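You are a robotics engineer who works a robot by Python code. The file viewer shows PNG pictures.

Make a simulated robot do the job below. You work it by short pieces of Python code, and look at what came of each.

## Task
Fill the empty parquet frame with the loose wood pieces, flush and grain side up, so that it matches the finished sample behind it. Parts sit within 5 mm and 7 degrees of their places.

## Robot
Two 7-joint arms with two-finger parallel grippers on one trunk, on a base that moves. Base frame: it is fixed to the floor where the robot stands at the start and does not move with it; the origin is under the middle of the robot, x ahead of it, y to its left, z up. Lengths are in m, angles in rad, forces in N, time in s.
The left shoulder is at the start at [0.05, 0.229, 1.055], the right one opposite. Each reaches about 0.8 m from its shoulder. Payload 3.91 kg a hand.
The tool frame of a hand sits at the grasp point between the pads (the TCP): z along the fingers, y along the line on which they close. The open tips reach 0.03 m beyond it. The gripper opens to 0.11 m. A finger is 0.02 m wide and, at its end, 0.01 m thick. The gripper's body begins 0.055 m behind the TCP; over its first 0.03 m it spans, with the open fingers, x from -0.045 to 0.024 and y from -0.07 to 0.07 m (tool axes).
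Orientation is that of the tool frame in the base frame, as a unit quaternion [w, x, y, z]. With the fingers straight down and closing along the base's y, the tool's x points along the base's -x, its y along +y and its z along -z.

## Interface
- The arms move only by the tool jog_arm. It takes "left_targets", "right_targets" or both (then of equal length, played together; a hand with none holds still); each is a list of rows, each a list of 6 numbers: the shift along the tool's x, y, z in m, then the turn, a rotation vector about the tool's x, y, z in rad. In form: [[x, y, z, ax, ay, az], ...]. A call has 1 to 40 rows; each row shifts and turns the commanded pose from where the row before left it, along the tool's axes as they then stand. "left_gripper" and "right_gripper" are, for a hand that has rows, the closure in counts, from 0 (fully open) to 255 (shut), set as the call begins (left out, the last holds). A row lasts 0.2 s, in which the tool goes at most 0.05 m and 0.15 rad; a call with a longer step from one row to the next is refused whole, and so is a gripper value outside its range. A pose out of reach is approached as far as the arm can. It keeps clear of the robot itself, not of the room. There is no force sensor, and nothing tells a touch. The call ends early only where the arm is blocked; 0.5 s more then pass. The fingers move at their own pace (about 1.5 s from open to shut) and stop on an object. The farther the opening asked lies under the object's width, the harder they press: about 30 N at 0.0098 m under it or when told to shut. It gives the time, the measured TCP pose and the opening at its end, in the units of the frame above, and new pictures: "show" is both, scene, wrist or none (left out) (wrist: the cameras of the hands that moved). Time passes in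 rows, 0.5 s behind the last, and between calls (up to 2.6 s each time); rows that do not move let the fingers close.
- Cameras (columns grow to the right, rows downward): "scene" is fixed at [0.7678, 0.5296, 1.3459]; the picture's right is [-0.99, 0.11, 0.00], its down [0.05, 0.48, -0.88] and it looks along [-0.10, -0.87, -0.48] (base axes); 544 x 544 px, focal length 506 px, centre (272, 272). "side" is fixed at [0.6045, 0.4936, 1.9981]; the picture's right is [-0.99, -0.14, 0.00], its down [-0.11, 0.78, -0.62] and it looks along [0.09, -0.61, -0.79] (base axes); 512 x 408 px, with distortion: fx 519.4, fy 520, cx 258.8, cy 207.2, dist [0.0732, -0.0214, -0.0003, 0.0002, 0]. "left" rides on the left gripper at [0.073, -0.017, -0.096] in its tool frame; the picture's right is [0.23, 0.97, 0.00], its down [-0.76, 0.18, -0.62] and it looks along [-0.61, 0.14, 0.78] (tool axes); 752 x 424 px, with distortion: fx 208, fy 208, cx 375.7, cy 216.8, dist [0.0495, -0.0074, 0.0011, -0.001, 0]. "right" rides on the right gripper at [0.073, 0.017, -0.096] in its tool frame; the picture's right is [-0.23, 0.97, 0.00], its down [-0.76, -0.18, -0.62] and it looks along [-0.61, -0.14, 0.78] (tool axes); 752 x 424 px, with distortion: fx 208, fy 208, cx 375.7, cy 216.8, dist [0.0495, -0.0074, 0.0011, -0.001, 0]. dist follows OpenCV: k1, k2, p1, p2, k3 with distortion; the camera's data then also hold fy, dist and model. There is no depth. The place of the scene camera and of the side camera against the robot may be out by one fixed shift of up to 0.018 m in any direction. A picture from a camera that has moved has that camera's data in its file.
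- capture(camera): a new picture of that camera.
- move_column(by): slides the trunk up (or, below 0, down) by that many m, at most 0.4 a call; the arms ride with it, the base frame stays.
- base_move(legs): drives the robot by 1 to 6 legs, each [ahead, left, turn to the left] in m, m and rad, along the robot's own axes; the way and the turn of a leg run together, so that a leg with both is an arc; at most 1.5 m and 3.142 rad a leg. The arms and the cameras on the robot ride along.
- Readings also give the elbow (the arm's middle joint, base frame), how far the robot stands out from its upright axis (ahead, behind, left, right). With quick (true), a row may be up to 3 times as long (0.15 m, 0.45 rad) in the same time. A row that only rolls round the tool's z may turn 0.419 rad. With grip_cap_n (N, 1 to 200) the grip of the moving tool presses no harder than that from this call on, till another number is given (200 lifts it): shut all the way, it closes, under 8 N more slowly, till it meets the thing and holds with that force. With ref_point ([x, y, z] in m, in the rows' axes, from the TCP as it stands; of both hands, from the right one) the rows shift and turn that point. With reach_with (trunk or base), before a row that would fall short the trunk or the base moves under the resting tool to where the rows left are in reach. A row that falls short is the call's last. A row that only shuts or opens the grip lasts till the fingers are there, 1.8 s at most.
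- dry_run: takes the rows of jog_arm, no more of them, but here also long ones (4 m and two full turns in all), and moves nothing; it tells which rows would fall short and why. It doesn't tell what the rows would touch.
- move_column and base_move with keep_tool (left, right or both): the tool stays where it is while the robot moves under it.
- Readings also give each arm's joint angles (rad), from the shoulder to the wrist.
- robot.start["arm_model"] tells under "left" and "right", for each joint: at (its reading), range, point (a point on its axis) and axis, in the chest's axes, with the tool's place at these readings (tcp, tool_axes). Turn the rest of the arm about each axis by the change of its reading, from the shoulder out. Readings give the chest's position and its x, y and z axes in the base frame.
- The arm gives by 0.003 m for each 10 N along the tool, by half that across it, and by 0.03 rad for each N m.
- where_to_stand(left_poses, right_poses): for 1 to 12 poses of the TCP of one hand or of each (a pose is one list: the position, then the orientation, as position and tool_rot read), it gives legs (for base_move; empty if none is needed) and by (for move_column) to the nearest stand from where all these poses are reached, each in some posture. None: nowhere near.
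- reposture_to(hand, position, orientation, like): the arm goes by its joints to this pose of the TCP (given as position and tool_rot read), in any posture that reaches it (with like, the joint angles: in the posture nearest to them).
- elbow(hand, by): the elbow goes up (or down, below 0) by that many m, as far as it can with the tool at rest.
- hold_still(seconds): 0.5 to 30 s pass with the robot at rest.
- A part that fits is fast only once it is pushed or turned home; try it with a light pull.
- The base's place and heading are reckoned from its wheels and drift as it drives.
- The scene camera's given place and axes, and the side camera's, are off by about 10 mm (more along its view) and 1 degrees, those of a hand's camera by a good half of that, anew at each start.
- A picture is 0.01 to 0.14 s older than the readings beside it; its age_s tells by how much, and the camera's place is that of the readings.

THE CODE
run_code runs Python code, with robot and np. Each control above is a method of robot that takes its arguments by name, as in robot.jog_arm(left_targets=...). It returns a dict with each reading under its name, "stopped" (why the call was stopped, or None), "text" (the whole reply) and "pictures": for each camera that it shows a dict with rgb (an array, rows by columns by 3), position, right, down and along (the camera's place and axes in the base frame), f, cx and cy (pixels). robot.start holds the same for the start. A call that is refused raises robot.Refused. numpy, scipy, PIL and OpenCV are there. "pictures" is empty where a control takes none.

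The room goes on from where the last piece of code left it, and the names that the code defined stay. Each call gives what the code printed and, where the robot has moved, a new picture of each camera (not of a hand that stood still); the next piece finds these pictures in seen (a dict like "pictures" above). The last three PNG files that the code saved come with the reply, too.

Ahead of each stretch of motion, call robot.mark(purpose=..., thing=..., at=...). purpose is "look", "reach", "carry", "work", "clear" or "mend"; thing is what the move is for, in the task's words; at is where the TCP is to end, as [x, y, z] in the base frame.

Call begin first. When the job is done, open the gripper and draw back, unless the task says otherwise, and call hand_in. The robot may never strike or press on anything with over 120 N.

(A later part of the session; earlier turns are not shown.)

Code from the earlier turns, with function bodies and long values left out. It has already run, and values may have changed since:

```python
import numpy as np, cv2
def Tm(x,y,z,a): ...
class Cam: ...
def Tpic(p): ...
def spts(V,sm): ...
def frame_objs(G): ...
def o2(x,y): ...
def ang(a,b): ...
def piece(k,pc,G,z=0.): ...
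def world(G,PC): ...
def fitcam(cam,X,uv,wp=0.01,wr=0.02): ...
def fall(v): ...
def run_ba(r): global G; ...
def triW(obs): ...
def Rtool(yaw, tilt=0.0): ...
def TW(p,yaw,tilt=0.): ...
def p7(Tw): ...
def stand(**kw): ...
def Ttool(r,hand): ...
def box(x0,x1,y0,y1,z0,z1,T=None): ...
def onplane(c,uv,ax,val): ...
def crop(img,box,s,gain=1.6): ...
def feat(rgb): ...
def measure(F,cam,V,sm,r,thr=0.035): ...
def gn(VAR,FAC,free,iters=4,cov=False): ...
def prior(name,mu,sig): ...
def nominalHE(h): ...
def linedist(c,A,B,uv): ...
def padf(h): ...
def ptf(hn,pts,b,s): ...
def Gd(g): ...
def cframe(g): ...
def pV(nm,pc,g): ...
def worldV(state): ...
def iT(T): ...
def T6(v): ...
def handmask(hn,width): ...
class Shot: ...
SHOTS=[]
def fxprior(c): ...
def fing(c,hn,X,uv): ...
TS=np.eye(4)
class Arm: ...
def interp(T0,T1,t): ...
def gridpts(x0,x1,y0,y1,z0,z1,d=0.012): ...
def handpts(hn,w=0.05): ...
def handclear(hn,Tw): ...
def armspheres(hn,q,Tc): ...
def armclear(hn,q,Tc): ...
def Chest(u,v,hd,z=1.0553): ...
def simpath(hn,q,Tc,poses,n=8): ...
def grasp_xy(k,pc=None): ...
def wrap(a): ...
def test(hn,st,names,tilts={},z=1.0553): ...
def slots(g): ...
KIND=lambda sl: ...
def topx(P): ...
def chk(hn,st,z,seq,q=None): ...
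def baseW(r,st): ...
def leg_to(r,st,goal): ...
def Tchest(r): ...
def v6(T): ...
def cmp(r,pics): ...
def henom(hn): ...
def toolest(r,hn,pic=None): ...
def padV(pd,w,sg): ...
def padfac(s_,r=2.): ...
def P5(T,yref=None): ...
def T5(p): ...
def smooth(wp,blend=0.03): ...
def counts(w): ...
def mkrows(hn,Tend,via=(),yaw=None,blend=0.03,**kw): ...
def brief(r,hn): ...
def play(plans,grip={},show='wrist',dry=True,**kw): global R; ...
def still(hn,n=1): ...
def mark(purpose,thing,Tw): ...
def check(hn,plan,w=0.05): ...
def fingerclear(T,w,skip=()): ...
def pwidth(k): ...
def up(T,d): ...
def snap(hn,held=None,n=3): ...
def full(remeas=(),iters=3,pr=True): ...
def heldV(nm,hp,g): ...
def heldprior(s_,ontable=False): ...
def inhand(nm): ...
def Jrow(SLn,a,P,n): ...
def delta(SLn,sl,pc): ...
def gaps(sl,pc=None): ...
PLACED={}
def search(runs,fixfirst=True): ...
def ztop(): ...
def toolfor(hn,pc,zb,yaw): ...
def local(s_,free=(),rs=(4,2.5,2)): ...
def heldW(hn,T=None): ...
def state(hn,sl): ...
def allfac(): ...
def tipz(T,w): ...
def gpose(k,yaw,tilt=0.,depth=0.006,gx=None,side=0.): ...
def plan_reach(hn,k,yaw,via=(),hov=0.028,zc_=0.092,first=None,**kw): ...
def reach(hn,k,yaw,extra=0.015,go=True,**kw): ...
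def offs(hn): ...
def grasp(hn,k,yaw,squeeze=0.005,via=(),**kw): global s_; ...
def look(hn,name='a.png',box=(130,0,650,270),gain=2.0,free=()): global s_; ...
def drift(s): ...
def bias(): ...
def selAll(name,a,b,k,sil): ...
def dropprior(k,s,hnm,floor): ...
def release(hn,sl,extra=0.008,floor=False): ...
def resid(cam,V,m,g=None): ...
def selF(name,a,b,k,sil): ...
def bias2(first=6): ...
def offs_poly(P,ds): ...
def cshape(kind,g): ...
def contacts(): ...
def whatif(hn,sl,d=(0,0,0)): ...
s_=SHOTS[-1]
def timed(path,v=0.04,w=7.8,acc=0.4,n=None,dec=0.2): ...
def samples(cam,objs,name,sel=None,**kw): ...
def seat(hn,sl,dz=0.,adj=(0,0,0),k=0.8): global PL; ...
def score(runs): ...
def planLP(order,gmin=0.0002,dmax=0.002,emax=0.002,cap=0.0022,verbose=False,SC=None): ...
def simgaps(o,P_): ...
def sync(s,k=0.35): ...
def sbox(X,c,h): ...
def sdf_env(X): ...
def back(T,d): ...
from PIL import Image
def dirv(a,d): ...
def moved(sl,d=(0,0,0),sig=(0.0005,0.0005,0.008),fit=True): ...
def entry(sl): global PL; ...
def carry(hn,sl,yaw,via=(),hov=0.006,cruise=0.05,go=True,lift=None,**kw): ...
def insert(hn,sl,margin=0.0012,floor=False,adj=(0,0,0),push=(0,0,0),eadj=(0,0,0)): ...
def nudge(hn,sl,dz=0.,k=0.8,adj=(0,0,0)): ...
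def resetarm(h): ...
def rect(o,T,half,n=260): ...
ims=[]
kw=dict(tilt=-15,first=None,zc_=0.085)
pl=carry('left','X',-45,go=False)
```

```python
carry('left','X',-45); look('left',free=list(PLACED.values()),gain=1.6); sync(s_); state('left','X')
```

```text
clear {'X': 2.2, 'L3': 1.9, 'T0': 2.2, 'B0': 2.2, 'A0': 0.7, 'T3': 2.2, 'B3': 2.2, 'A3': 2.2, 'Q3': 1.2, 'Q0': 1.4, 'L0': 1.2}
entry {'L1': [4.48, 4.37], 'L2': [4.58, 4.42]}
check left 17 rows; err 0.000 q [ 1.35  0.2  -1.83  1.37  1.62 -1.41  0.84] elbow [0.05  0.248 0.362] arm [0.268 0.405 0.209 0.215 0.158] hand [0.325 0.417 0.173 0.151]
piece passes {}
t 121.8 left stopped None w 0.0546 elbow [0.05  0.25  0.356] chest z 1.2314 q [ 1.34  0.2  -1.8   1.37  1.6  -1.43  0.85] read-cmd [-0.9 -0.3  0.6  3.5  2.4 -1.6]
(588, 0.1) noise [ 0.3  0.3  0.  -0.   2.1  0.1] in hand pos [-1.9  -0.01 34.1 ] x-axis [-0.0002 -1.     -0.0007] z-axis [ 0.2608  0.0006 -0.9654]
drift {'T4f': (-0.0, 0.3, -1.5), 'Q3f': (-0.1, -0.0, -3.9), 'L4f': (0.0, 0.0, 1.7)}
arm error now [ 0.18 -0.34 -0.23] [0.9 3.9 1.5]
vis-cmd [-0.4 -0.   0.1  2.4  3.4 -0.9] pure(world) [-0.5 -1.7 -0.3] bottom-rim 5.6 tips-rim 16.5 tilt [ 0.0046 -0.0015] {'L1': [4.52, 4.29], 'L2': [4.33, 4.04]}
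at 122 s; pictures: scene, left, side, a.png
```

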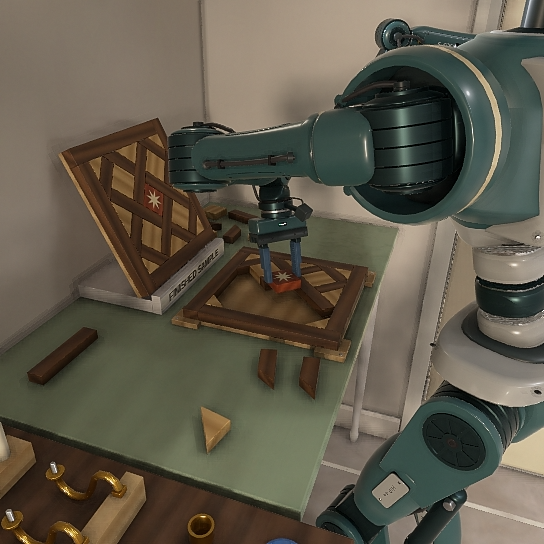

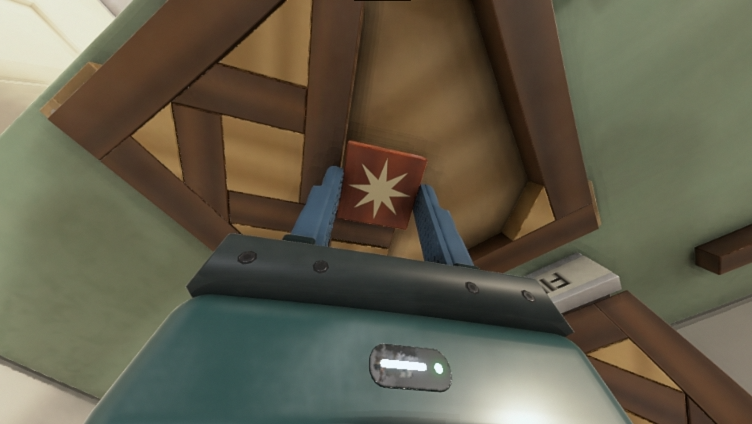

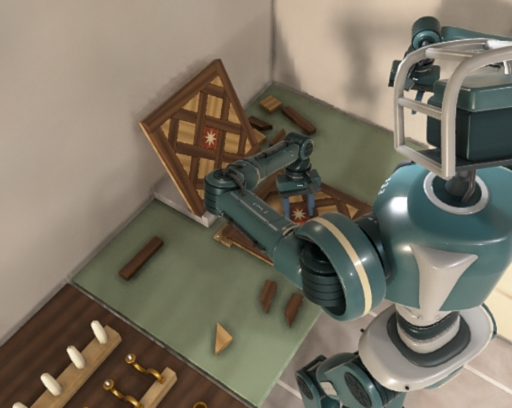

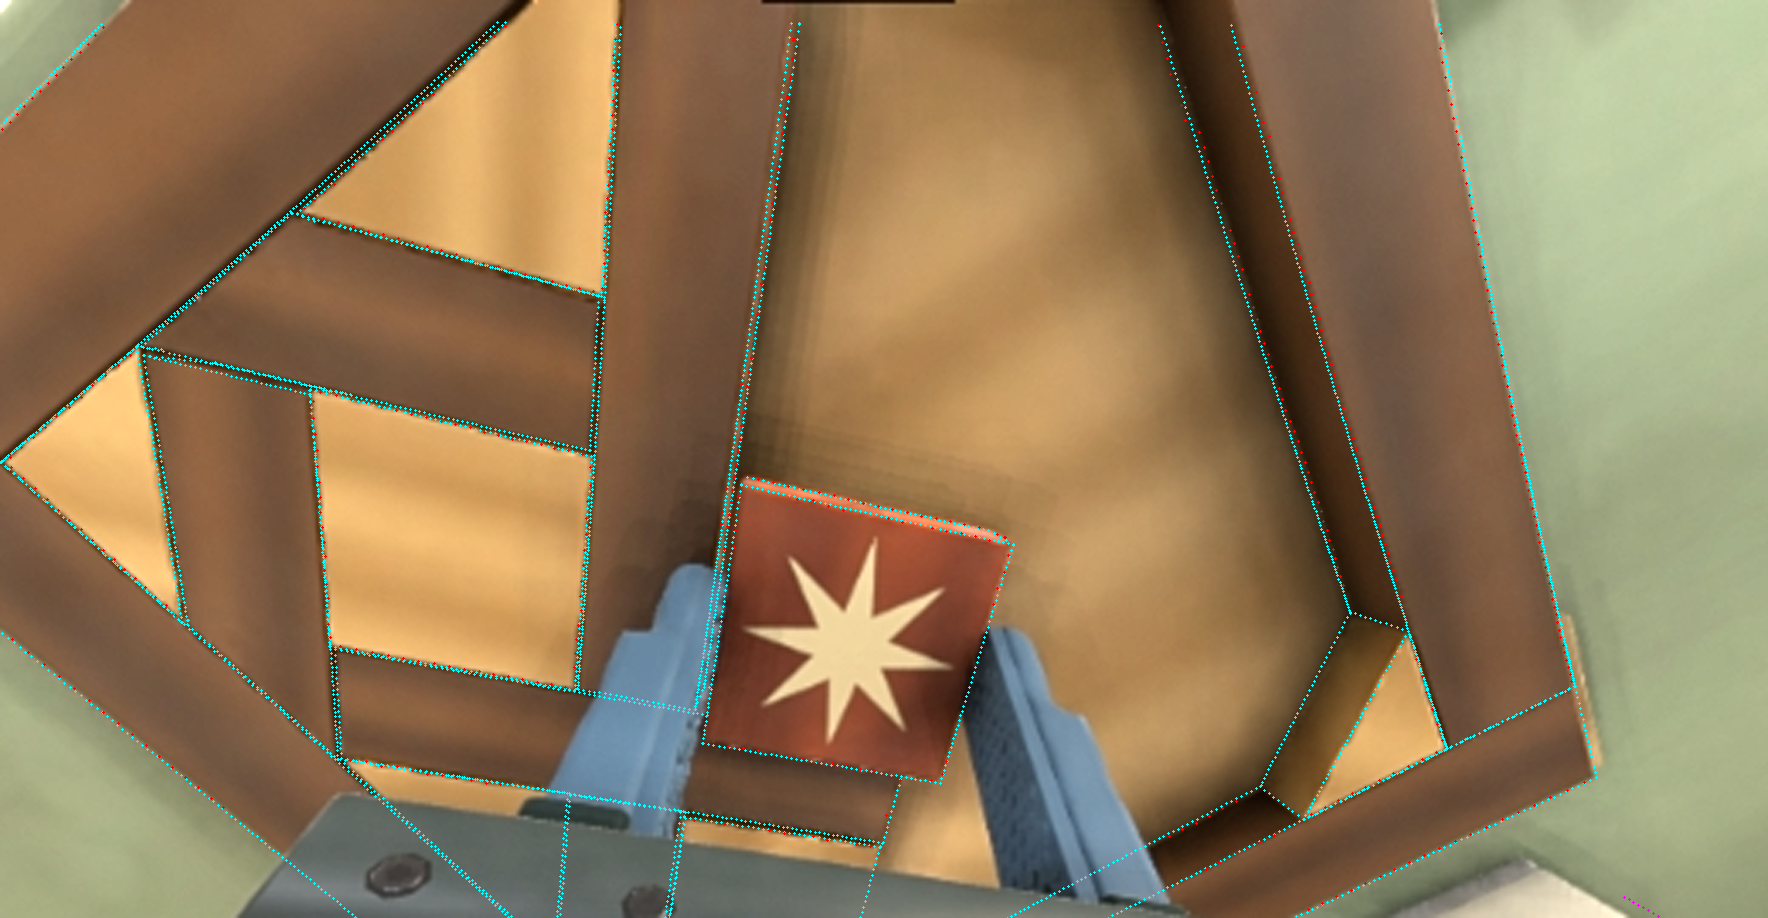

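```python
insert('left','X',margin=0.0015,push=dirv(-45,0.0003))
look('left',free=[]); state('left','X'); whatif('left','X')
```

```text
clear {'X': 2.2, 'L3': 1.9, 'T0': 2.2, 'B0': 2.2, 'A0': 0.7, 'T3': 2.2, 'B3': 2.2, 'A3': 2.2, 'Q3': 1.2, 'Q0': 1.4, 'L0': 1.2}
now {'L1': [4.56, 4.41], 'L2': [4.51, 4.31]} 
entry {'L1': [4.54, 4.43], 'L2': [4.53, 4.36]} 
final {'L1': [1.94, 1.83], 'L2': [0.06, -0.1]} drop 0.0108
t 123.2 left stopped None w 0.0546 elbow [0.049 0.245 0.35 ] chest z 1.2351 q [ 1.32  0.18 -1.83  1.32  1.6  -1.4   0.83] read-cmd [ 0.8  1.3 -1.1  3.5  0.9 -5. ]
(565, 0.1) noise [0.2 0.2 0.5 0.3 2.  1.9] in hand pos [-1.86  0.03 34.05] x-axis [ 0.     -1.     -0.0005] z-axis [ 0.2605  0.0005 -0.9655]
drift {'T4f': (0.1, 0.3, -3.2), 'Q3f': (-0.1, -0.1, -4.4), 'L4f': (0.0, 0.0, 2.2)}
vis-cmd [ 0.9  1.  -0.3  3.5  2.8 -3.5] pure(world) [-0.6 -0.1  0.5] bottom-rim -8.8 tips-rim 2.0 tilt [ 0.0038 -0.0005] {'L1': [3.02, 2.67], 'L2': [1.09, 0.69]}
offset [0.8 1.  4.1] clear {'L3': 1.8, 'T0': 2.2, 'B0': 2.2, 'A0': 0.7, 'T3': 2.2, 'B3': 2.2, 'A3': 2.2, 'Q3': 0.7, 'Q0': 1.3, 'L0': 1.0}
at 123 s; pictures: scene, left, side, a.png
```

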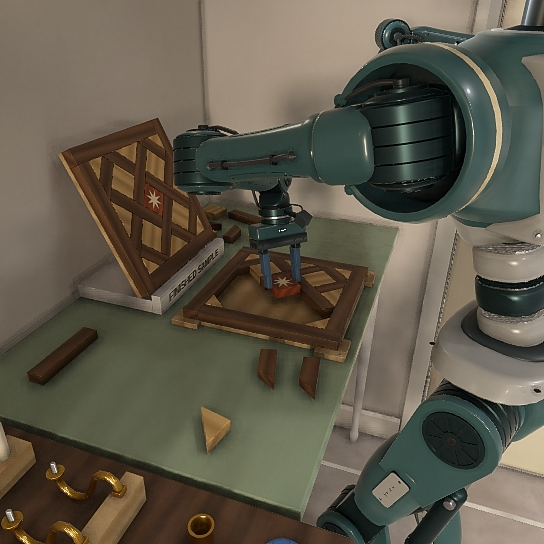

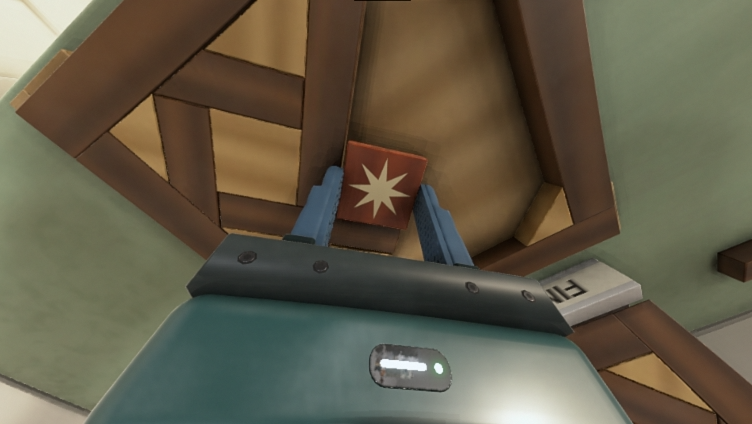

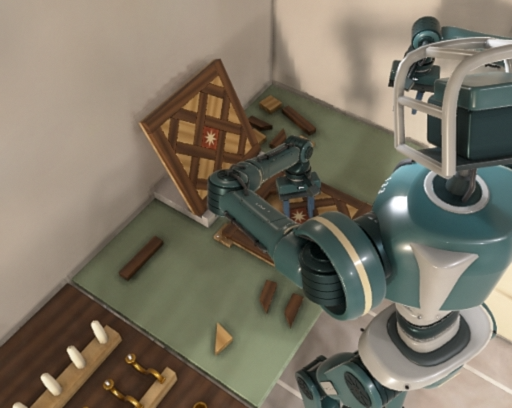

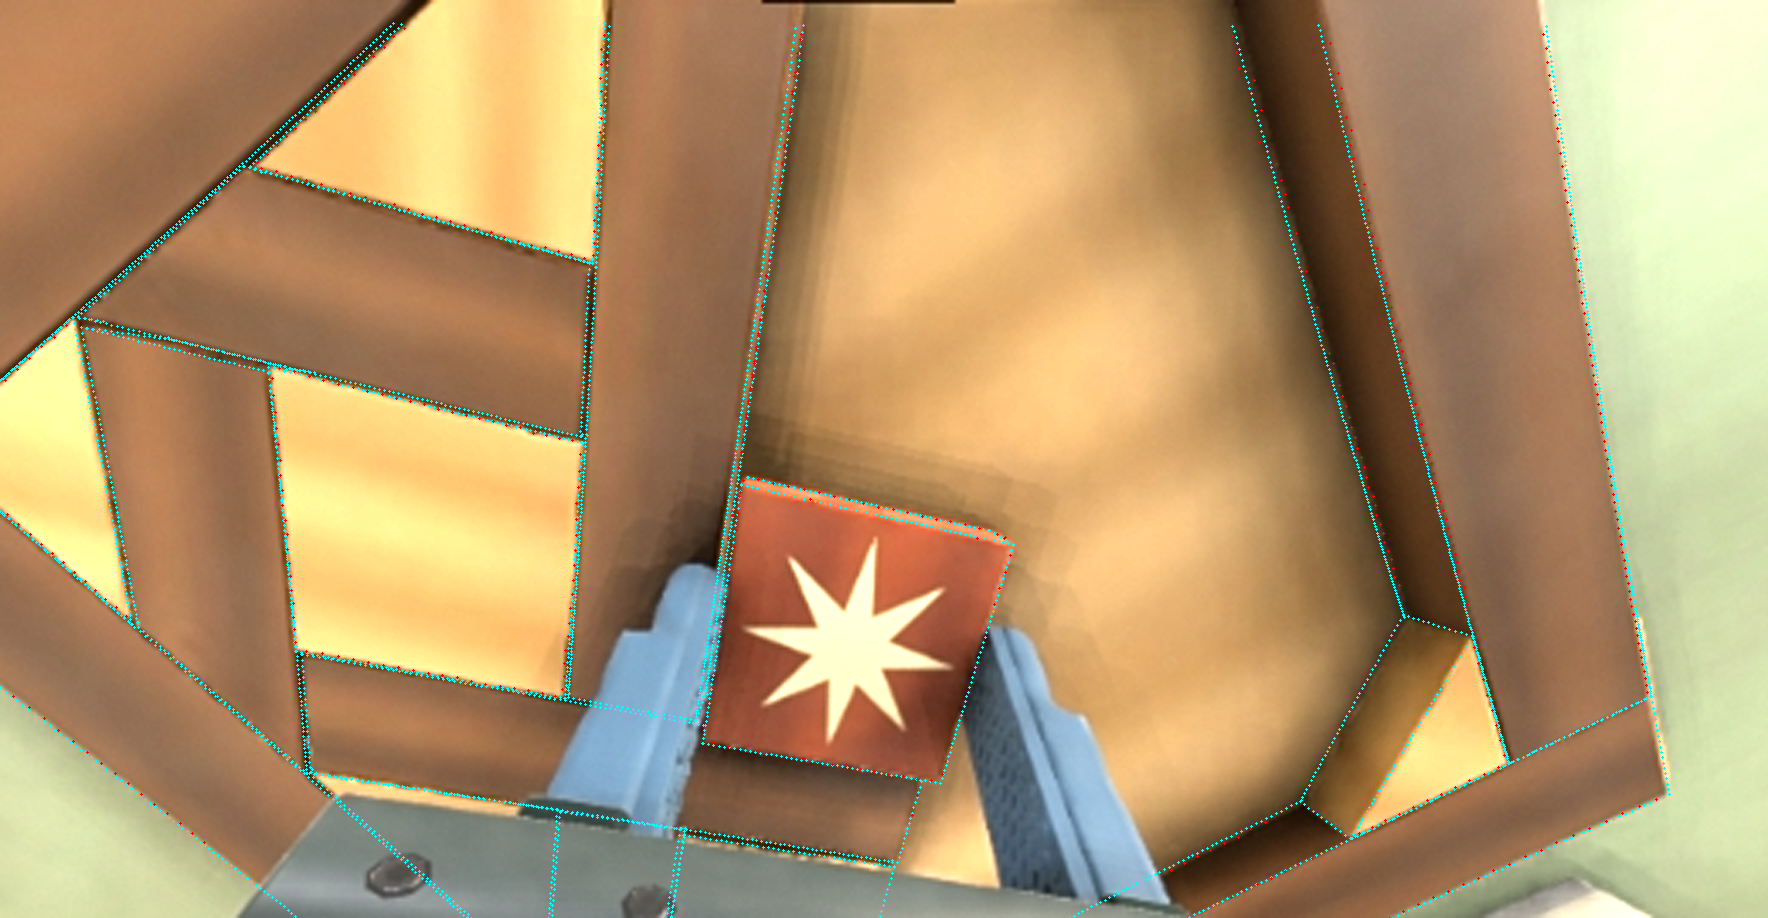

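```python
sync(s_); seat('left','X',dz=0.0003,adj=dirv(-135,0.0012)+dirv(-45,0.0002),k=0.9)
```

```text
arm error now [0.02 0.78 0.36] [0.5 3.  3.7]
clear {'X': 2.2, 'L3': 1.9, 'T0': 2.2, 'B0': 2.2, 'A0': 0.7, 'T3': 2.2, 'B3': 2.2, 'A3': 2.2, 'Q3': 1.2, 'Q0': 1.4, 'L0': 1.2}
seat [-0.8 -1.9  0.1 -0.7  0.   2.4] {'L1': [0.74, 0.63], 'L2': [0.16, 0.0]}
t 123.7 left stopped None w 0.0546 elbow [0.044 0.243 0.353] chest z 1.2351 q [ 1.32  0.17 -1.83  1.32  1.6  -1.4   0.82] read-cmd [ 0.5  1.4 -0.4  1.3  0.3  2.7]
(567, 0.1) noise [ 0.5 -0.1  0.5 -0.2  2.5  0.6] in hand pos [-1.82  0.03 34.  ] x-axis [ 0.0001 -1.     -0.0004] z-axis [ 0.2602  0.0004 -0.9656]
drift {'T4f': (-0.1, 0.3, 1.7), 'Q3f': (-0.1, -0.1, -3.9), 'L4f': (-0.0, -0.0, -0.5)}
vis-cmd [ 0.5  1.  -0.1  0.9  2.   3.2] pure(world) [-0.4  0.4  0.5] bottom-rim -9.1 tips-rim 1.7 tilt [ 0.0036 -0.0007] {'L1': [1.4, 1.57], 'L2': [0.28, 0.4]}
offset [ 0.3 -0.4 -5. ] clear {'L3': 1.9, 'T0': 2.2, 'B0': 2.2, 'A0': 0.7, 'T3': 2.2, 'B3': 2.2, 'A3': 2.2, 'Q3': 1.2, 'Q0': 1.4, 'L0': 1.1}
at 124 s; pictures: scene, side, a.png
```

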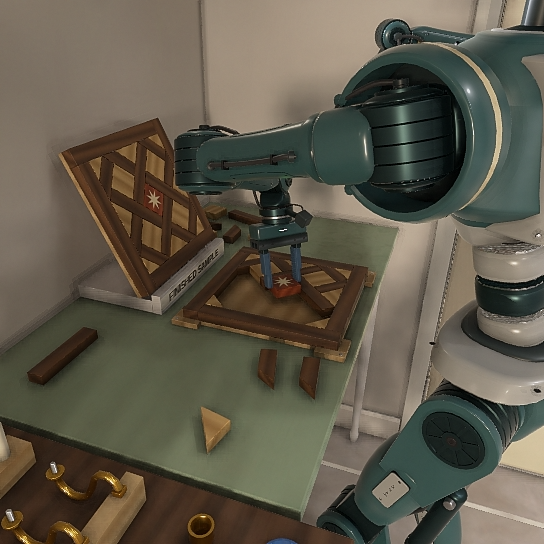

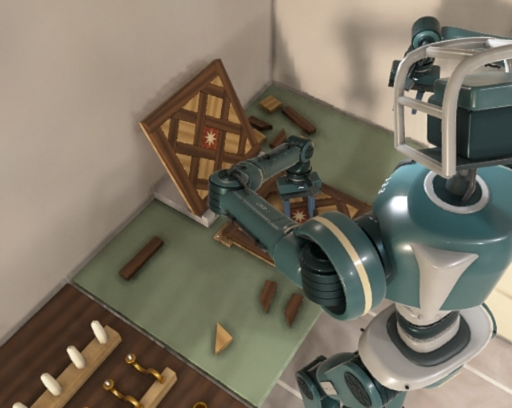

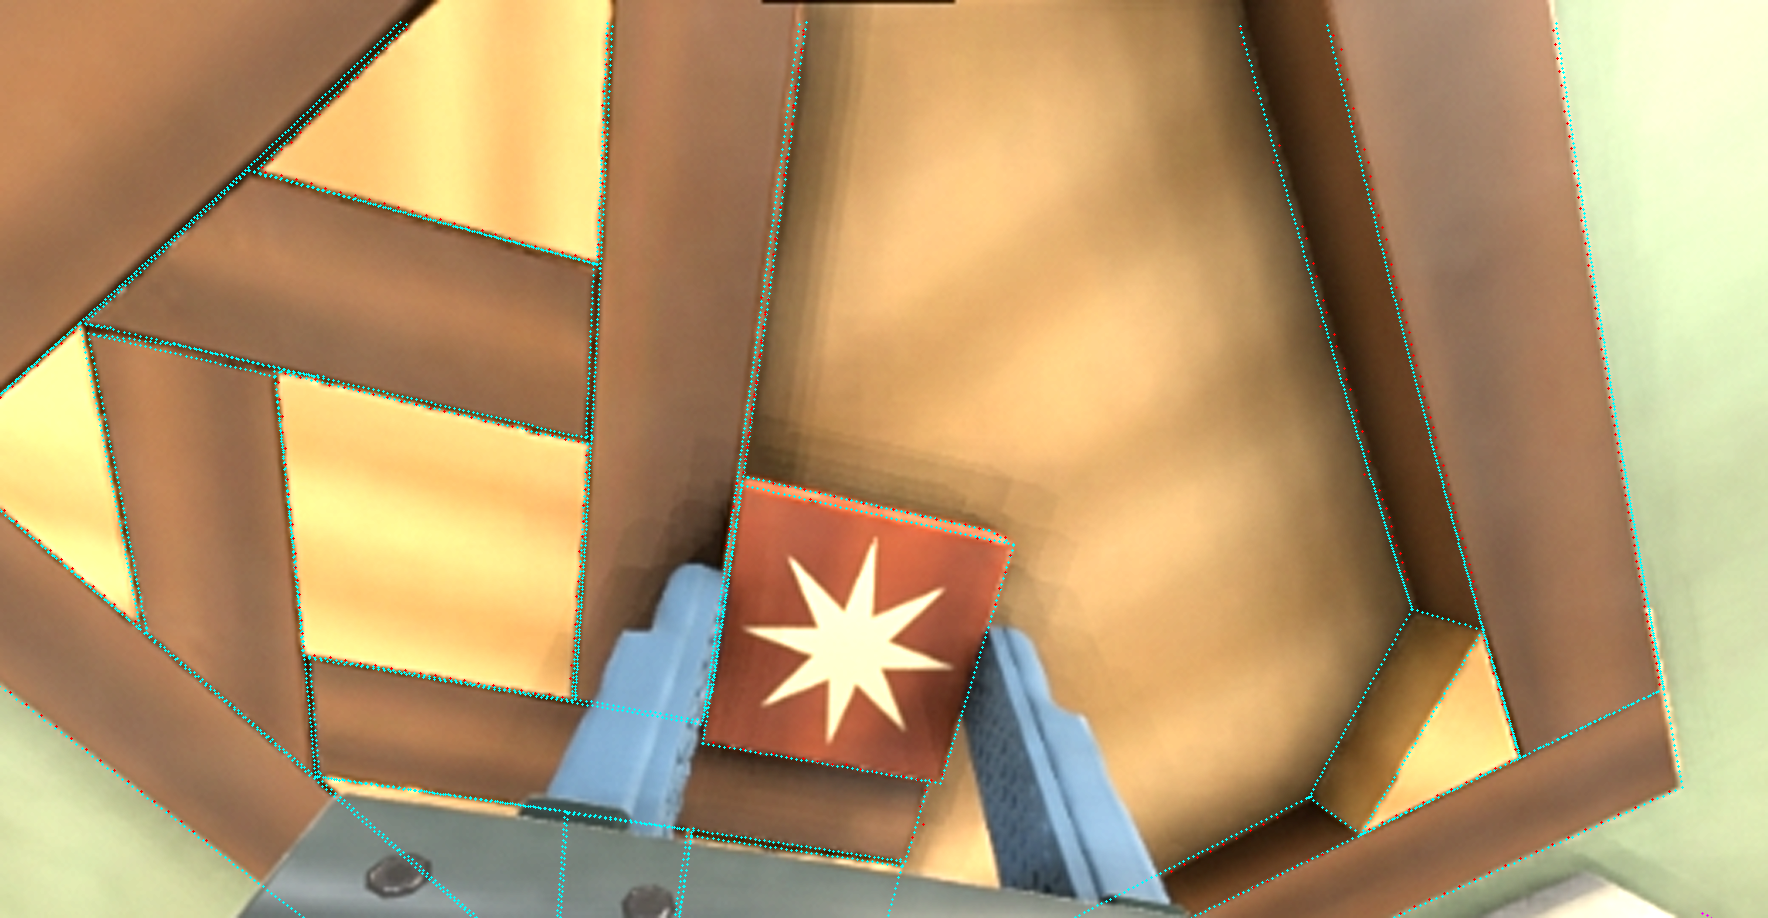

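```python
sync(s_); release('left','X',0.008)
pl=reach('left','L1',-90,go=False,depth=0.0065,via=[[0.17,0.25,0.10,-75,-4]])
print(robot.dry_run(left_targets=pl[0])['text'])
```

```text
arm error now [0.27 0.94 0.26] [ 0.4  2.  -2.5]
t 124.3 left stopped None w 0.0637 elbow [0.044 0.243 0.353] chest z 1.2352 q [ 1.32  0.17 -1.83  1.32  1.6  -1.4   0.82] read-cmd [ 0.6  0.9 -0.1  1.2  0.6  2.4]
(540, 0.11) noise [ 0.4 -0.   0.3 -0.   2.2  0.8] 
drift {'T4f': (-0.0, 0.3, -0.7), 'Q3f': (-0.1, -0.1, -3.8), 'L4f': (0.1, 0.1, 1.7), 'Xf': (0.0, 0.0, -0.6)}
moved [ 0.2  0.3 -1.2] {'L1': [1.76, 2.0], 'L2': [0.33, 0.52]}
arm error now [0.13 0.67 0.16] [ 0.2  1.9 -2.3]
check left 14 rows; err 0.000 q [ 1.35  0.9  -1.82  1.02  1.68 -1.14 -1.02] elbow [0.046 0.461 0.386] arm [0.063 0.399 0.112 0.195 0.177] hand [0.058 0.412 0.077 0.063]
fingers {'L1': 0.0075}
every row is in reach
at 124 s; pictures: scene, left, side, b.png
```

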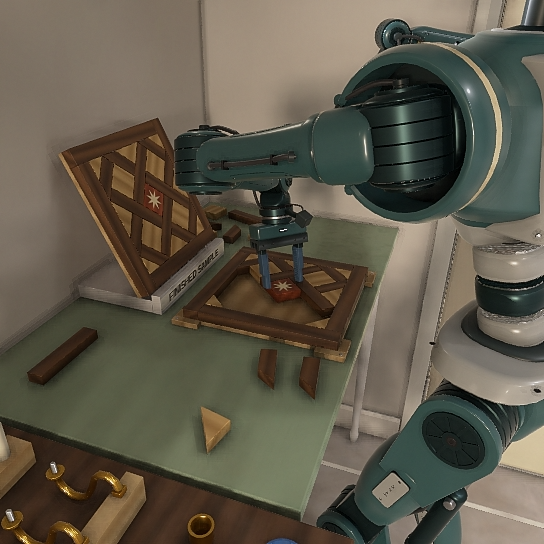

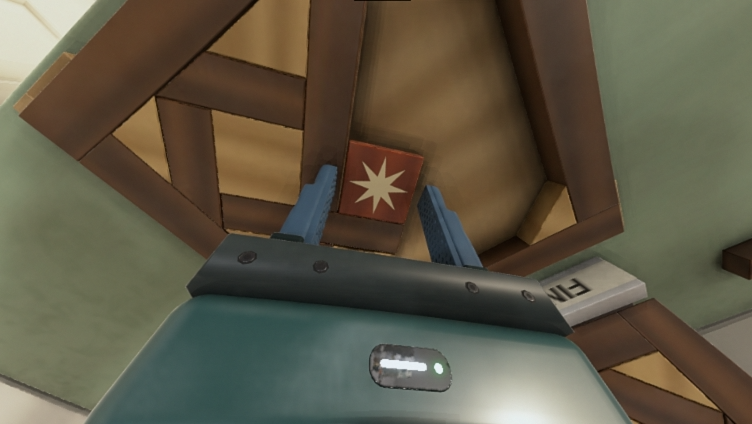

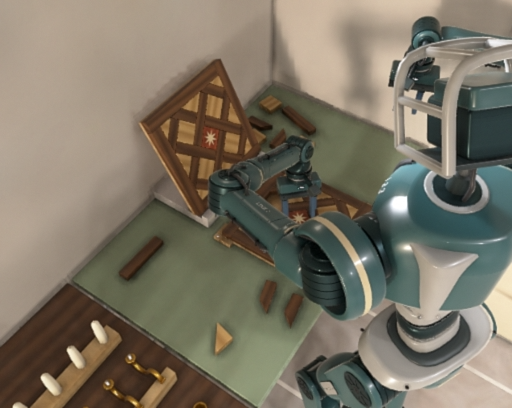

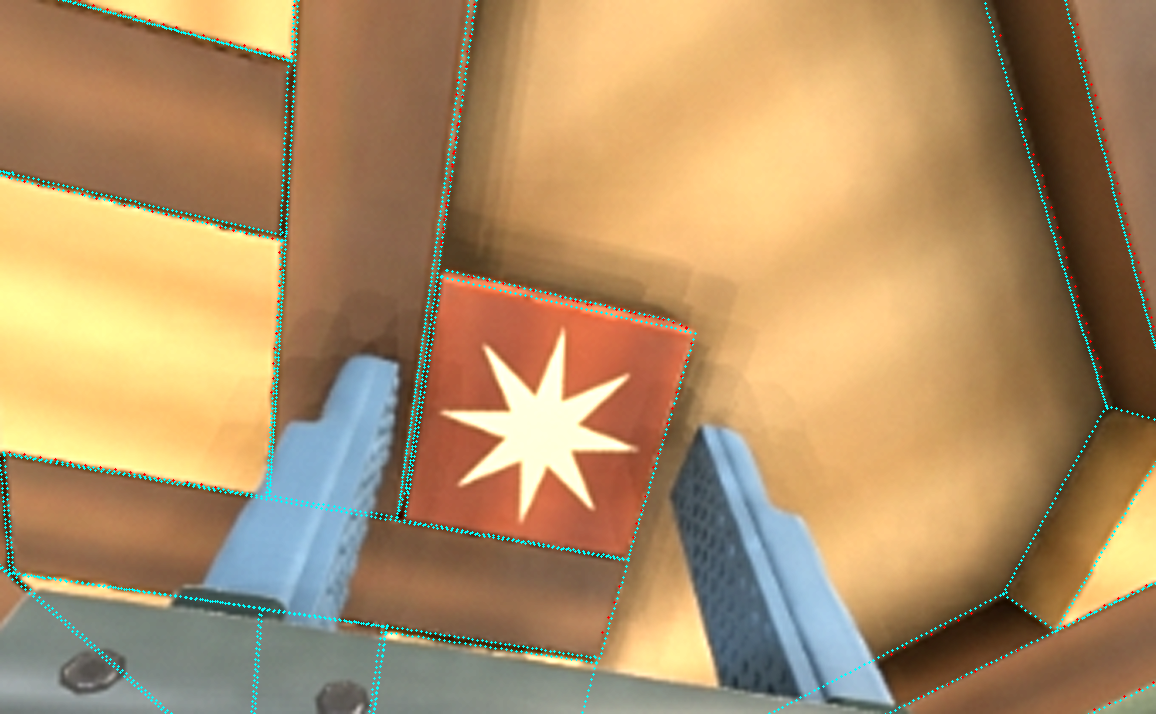

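```python
reach('left','L1',-90,depth=0.0065,via=[[0.17,0.25,0.10,-75,-4]]); look('left',free=['L1'])
```

```text
check left 14 rows; err 0.000 q [ 1.35  0.9  -1.82  1.02  1.68 -1.14 -1.02] elbow [0.046 0.461 0.386] arm [0.063 0.399 0.112 0.195 0.177] hand [0.058 0.412 0.077 0.063]
fingers {'L1': 0.0075}
t 127.5 left stopped None w 0.0438 elbow [0.045 0.466 0.383] chest z 1.2347 q [ 1.35  0.91 -1.8   1.02  1.67 -1.14 -1.02] read-cmd [ 0.3  0.5 -1.1 -5.1 -3.2  0.7]
(187, 0.12) noise [-0.1 -0.2  0.5  0.3 -0.   0.7]
at 128 s; pictures: scene, left, side, a.png
```

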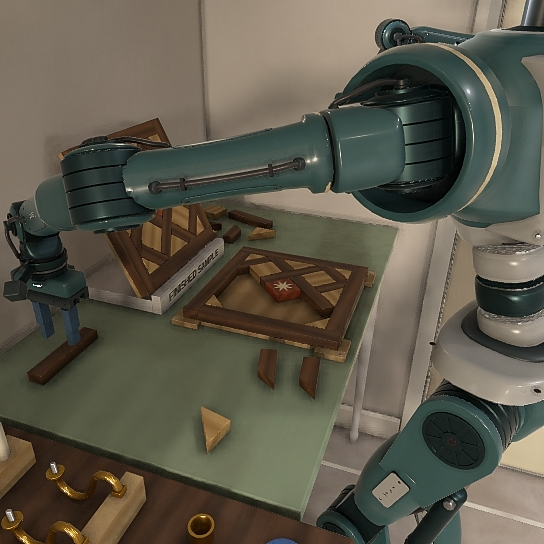

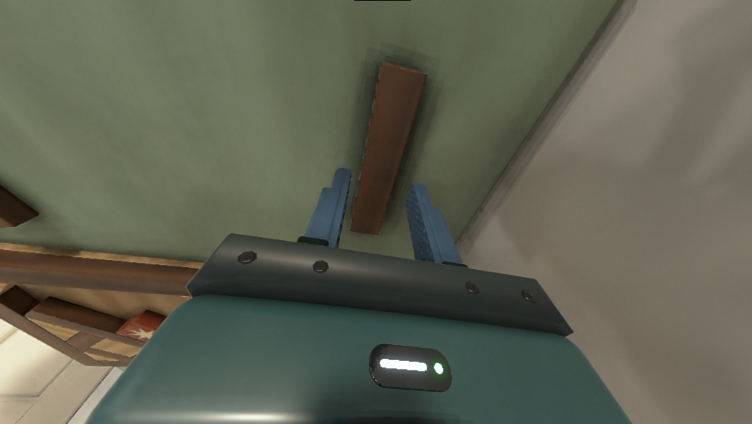

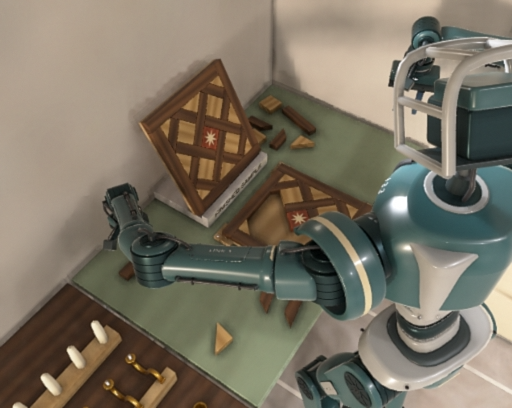

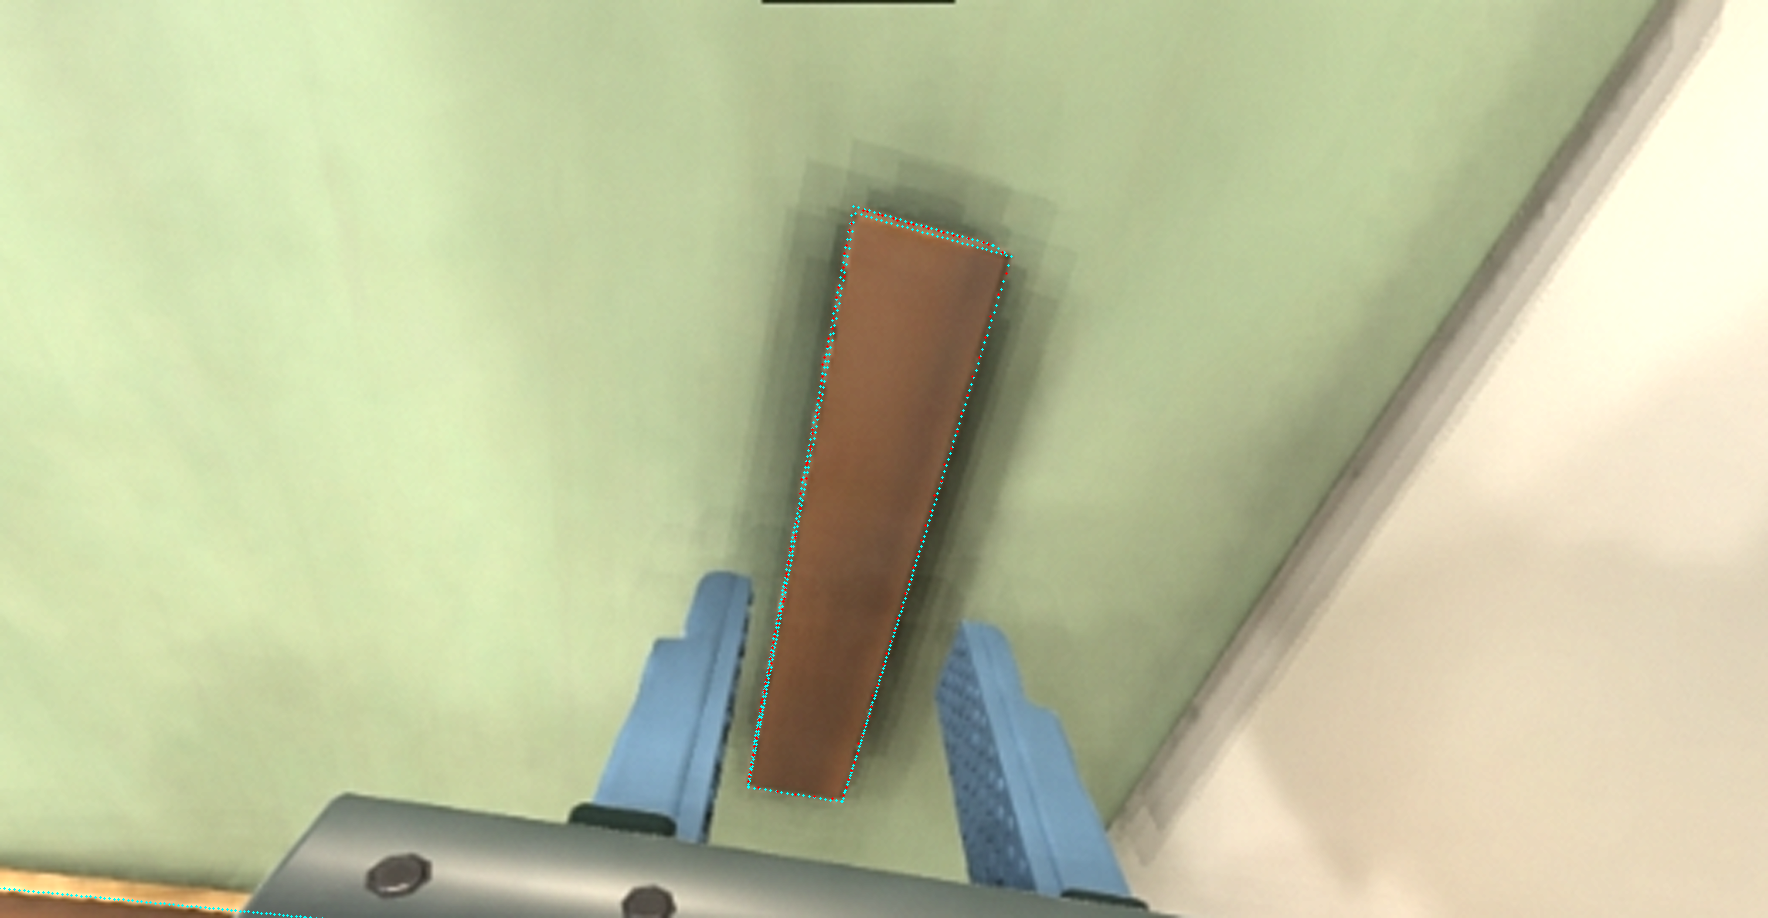

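```python
grasp('left','L1',-90,squeeze=0.006,depth=0.0065)
pl=carry('left','L3',-45,via=[[0.14,0.22,0.10,-70,0]],go=False)
```

```text
arm error now [0.17 0.01 0.25] [-3.5 -3.3 -1.5]
fingers {'L1': 0.0074}
t 128.6 left stopped None w 0.0438 elbow [0.046 0.451 0.367] chest z 1.2347 q [ 1.28  0.87 -1.79  0.95  1.67 -1.1  -1.05] read-cmd [-0.2 -0.2  0.6 -5.1 -2.8  0.8]
t 129.1 left stopped None w 0.0285 elbow [0.047 0.454 0.367] chest z 1.2347 q [ 1.28  0.87 -1.79  0.95  1.67 -1.1  -1.05] read-cmd [-0.1 -0.3  0.6 -4.9 -3.   1.1]
(108, 0.08) in hand pos [ 0.66 -0.02 33.06] x-axis [-1.      0.0007  0.0025] z-axis [-0.0025  0.0027 -1.    ] width 0.0291
arm error now [-0.07 -0.25 -0.32] [-2.1 -5.3 -1.3]
clear {'L3': 1.9, 'T0': 2.2, 'B0': 2.2, 'A0': 0.7, 'T3': 2.2, 'B3': 2.2, 'A3': 2.2, 'Q3': 1.1, 'Q0': 1.4, 'L0': 1.1}
entry {'A2': [5.08, 5.27], 'L2': [2.87, 2.78], 'Q2': [3.39, 3.25], 'X': [2.63, 2.97], 'F0': [2.18]}
check left 15 rows; err 0.000 q [ 1.35  0.34 -1.8   1.48  1.37 -1.26  0.87] elbow [0.062 0.289 0.364] arm [0.063 0.444 0.114 0.202 0.164] hand [0.058 0.44  0.083 0.067]
piece passes {}
at 129 s; pictures: scene, left, side, b.png
```

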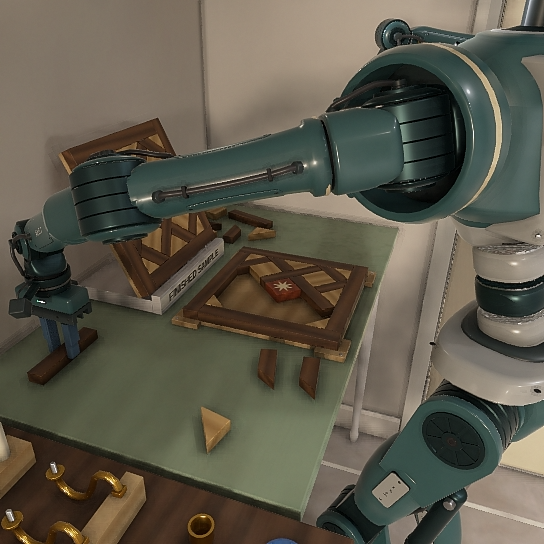

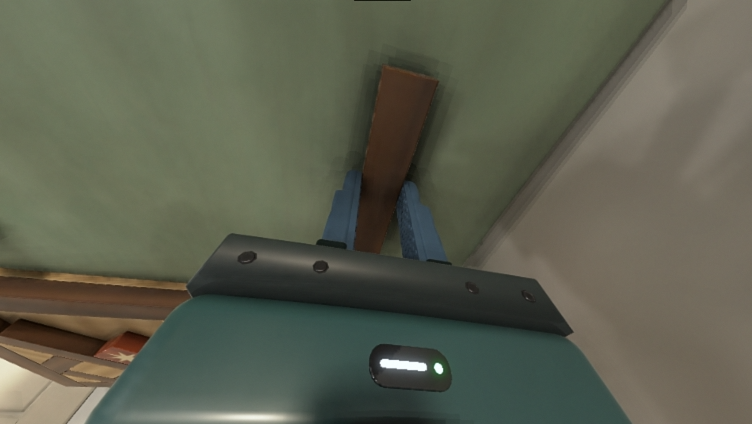

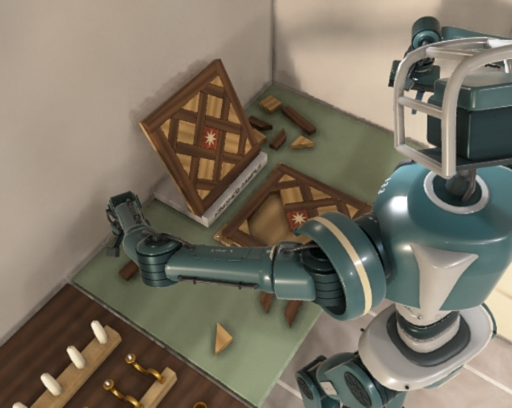

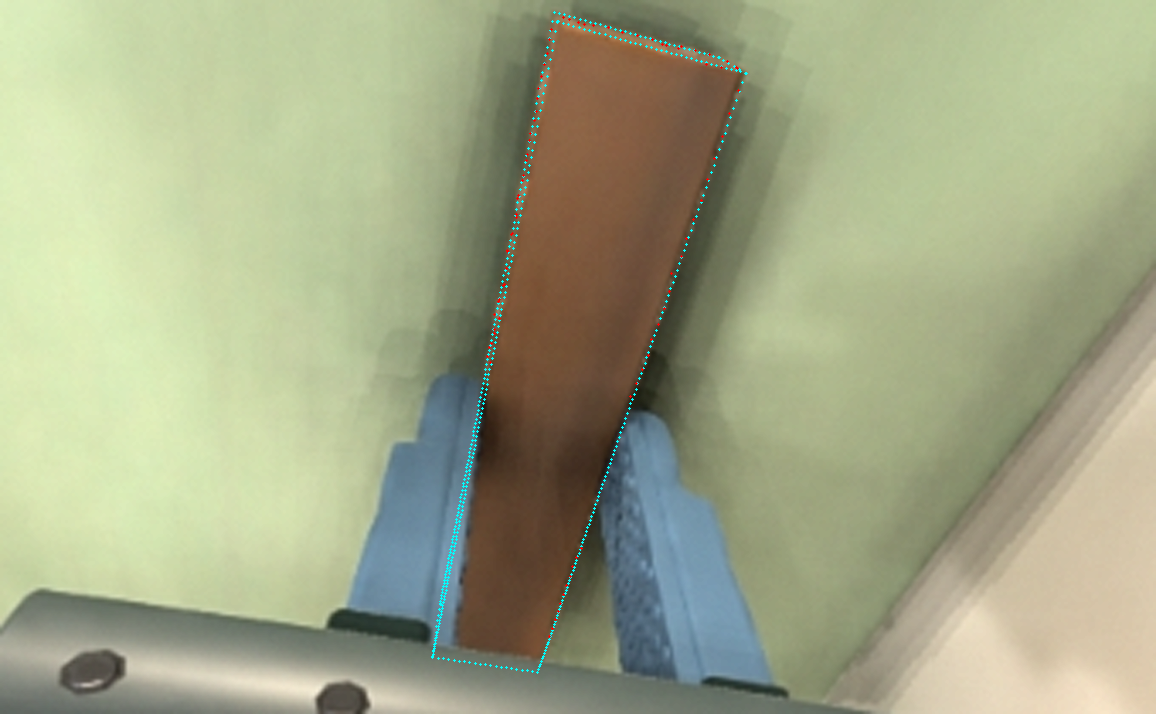

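```python
carry('left','L3',-45,via=[[0.14,0.22,0.10,-70,0]]); look('left',free=list(PLACED.values()),gain=1.6); sync(s_); state('left','L3')
```

```text
clear {'L3': 1.9, 'T0': 2.2, 'B0': 2.2, 'A0': 0.7, 'T3': 2.2, 'B3': 2.2, 'A3': 2.2, 'Q3': 1.1, 'Q0': 1.4, 'L0': 1.1}
entry {'A2': [5.08, 5.27], 'L2': [2.87, 2.78], 'Q2': [3.39, 3.25], 'X': [2.63, 2.97], 'F0': [2.18]}
check left 15 rows; err 0.000 q [ 1.35  0.34 -1.8   1.48  1.37 -1.26  0.87] elbow [0.062 0.289 0.364] arm [0.063 0.444 0.114 0.202 0.164] hand [0.058 0.44  0.083 0.067]
piece passes {}
t 132.5 left stopped None w 0.0288 elbow [0.06  0.289 0.368] chest z 1.2348 q [ 1.35  0.33 -1.81  1.47  1.38 -1.25  0.86] read-cmd [ 0.3 -0.1  2.   0.7 -0.5  1.8]
(537, 0.08) noise [-0.2  0.4 -0.1  1.3  0.5  0.7] in hand pos [ 0.76 -0.08 33.02] x-axis [-1.      0.0021  0.0023] z-axis [-0.0023  0.003  -1.    ]
drift {'Q3f': (0.0, -0.0, -2.1), 'T1ff': (-0.1, -0.0, -2.6), 'Q1f': (0.1, -0.3, -1.9), 'Xf': (-0.0, -0.0, -2.2)}
arm error now [ 0.28 -0.02 -1.59] [-1.8  1.2 -1.7]
vis-cmd [-0.1  0.2  1.   2.1 -0.5  1.6] pure(world) [-0.3 -0.2 -1.6] bottom-rim 4.4 tips-rim 16.5 tilt [0.0014 0.002 ] {'A2': [4.96, 5.16], 'L2': [3.11, 3.03], 'Q2': [3.73, 3.55], 'X': [2.88, 3.32], 'F0': [1.94]}
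at 133 s; pictures: scene, left, side, a.png
```

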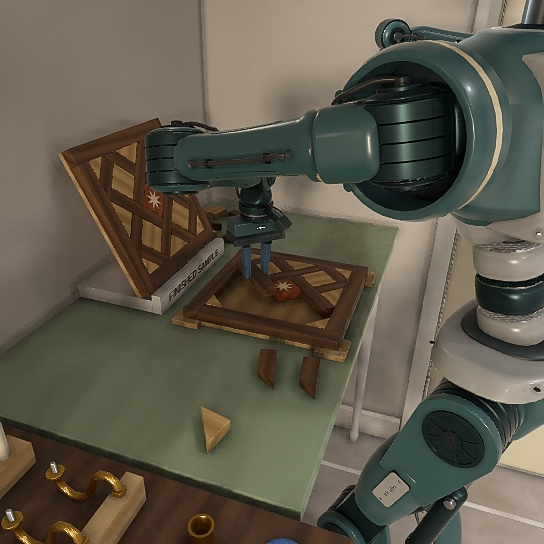

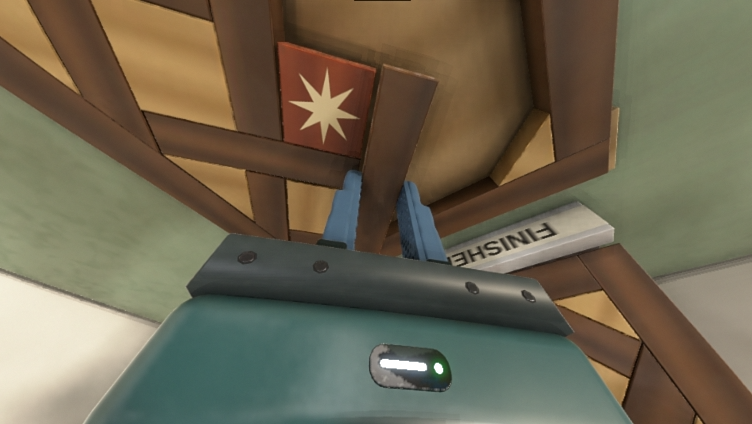

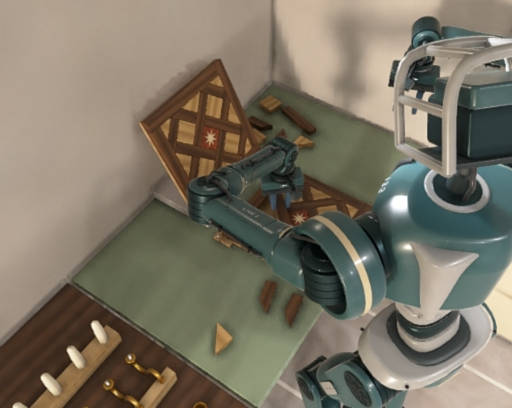

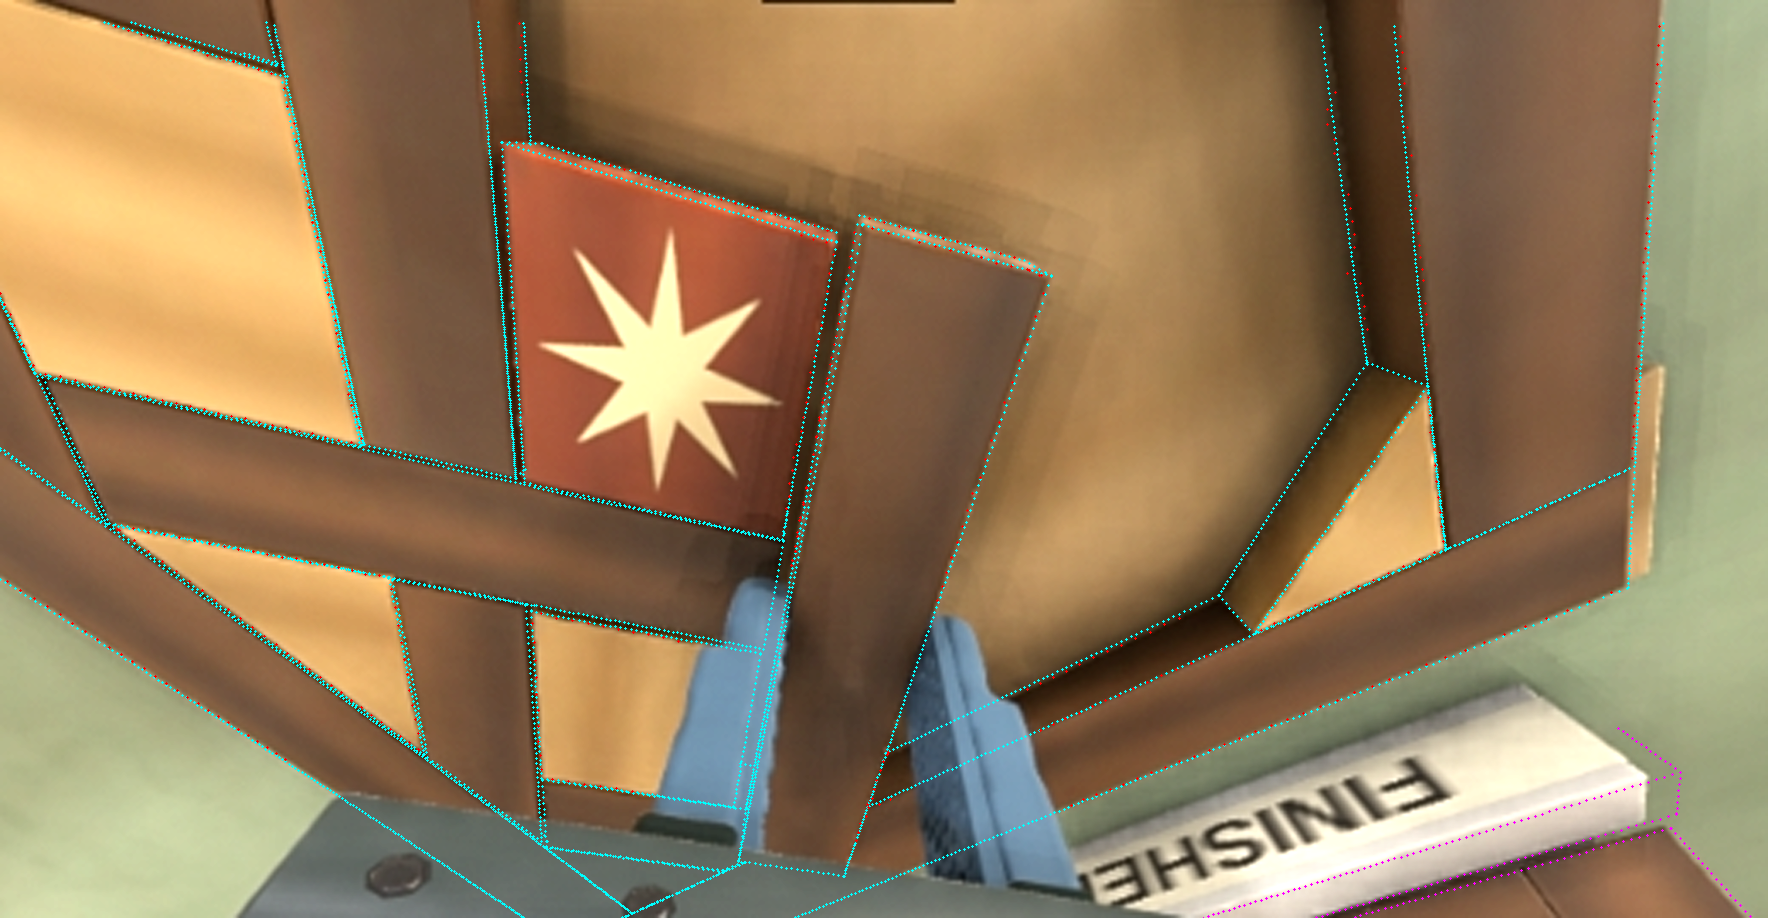

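```python
insert('left','L3',margin=0.0018,push=dirv(-135,0.0007)+dirv(-45,0.0002))
look('left',free=[]); state('left','L3'); whatif('left','L3')
```

```text
clear {'L3': 1.9, 'T0': 2.2, 'B0': 2.2, 'A0': 0.7, 'T3': 2.2, 'B3': 2.2, 'A3': 2.2, 'Q3': 1.1, 'Q0': 1.4, 'L0': 1.1}
now {'A2': [5.13, 5.28], 'L2': [3.02, 2.89], 'Q2': [3.64, 3.55], 'X': [2.65, 3.18], 'F0': [2.06]} 
entry {'A2': [5.08, 5.27], 'L2': [2.88, 2.79], 'Q2': [3.5, 3.34], 'X': [2.63, 3.08], 'F0': [2.18]} 
final {'A2': [0.55, 0.74], 'L2': [-0.25, -0.34], 'Q2': [0.38, 0.21], 'X': [-0.5, -0.05], 'F0': [1.18]} drop 0.0100
t 133.8 left stopped None w 0.0288 elbow [0.057 0.28  0.354] chest z 1.2348 q [ 1.32  0.31 -1.81  1.42  1.36 -1.23  0.85] read-cmd [ 1.2 -0.1  0.4 -0.1 -1.9  0.1]
(469, 0.08) noise [-0.5  0.2 -0.7  1.3  1.   1.3] in hand pos [ 0.79 -0.09 33.02] x-axis [-1.      0.0027  0.0021] z-axis [-0.0021  0.0027 -1.    ]
drift {'Q3f': (0.0, -0.0, -2.6), 'T1ff': (-0.0, -0.1, -3.2), 'Q1f': (-0.1, -0.3, -5.0), 'Xf': (-0.0, 0.0, 4.1)}
vis-cmd [ 0.3 -0.  -0.6  1.3 -1.   1.1] pure(world) [-0.8 -0.  -0. ] bottom-rim -9.6 tips-rim 2.4 tilt [-0.0001  0.0015] {'A2': [0.84, 1.04], 'L2': [-0.32, -0.39], 'Q2': [0.31, 0.12], 'X': [-0.53, -0.11], 'F0': [1.46]}
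offset [-0.7 -0.6 -0.4] clear {'T0': 2.2, 'B0': 2.2, 'A0': 0.7, 'T3': 2.2, 'B3': 2.2, 'A3': 2.2, 'Q3': 1.5, 'Q0': 1.4, 'L0': 1.1}
at 134 s; pictures: scene, left, side, a.png
```

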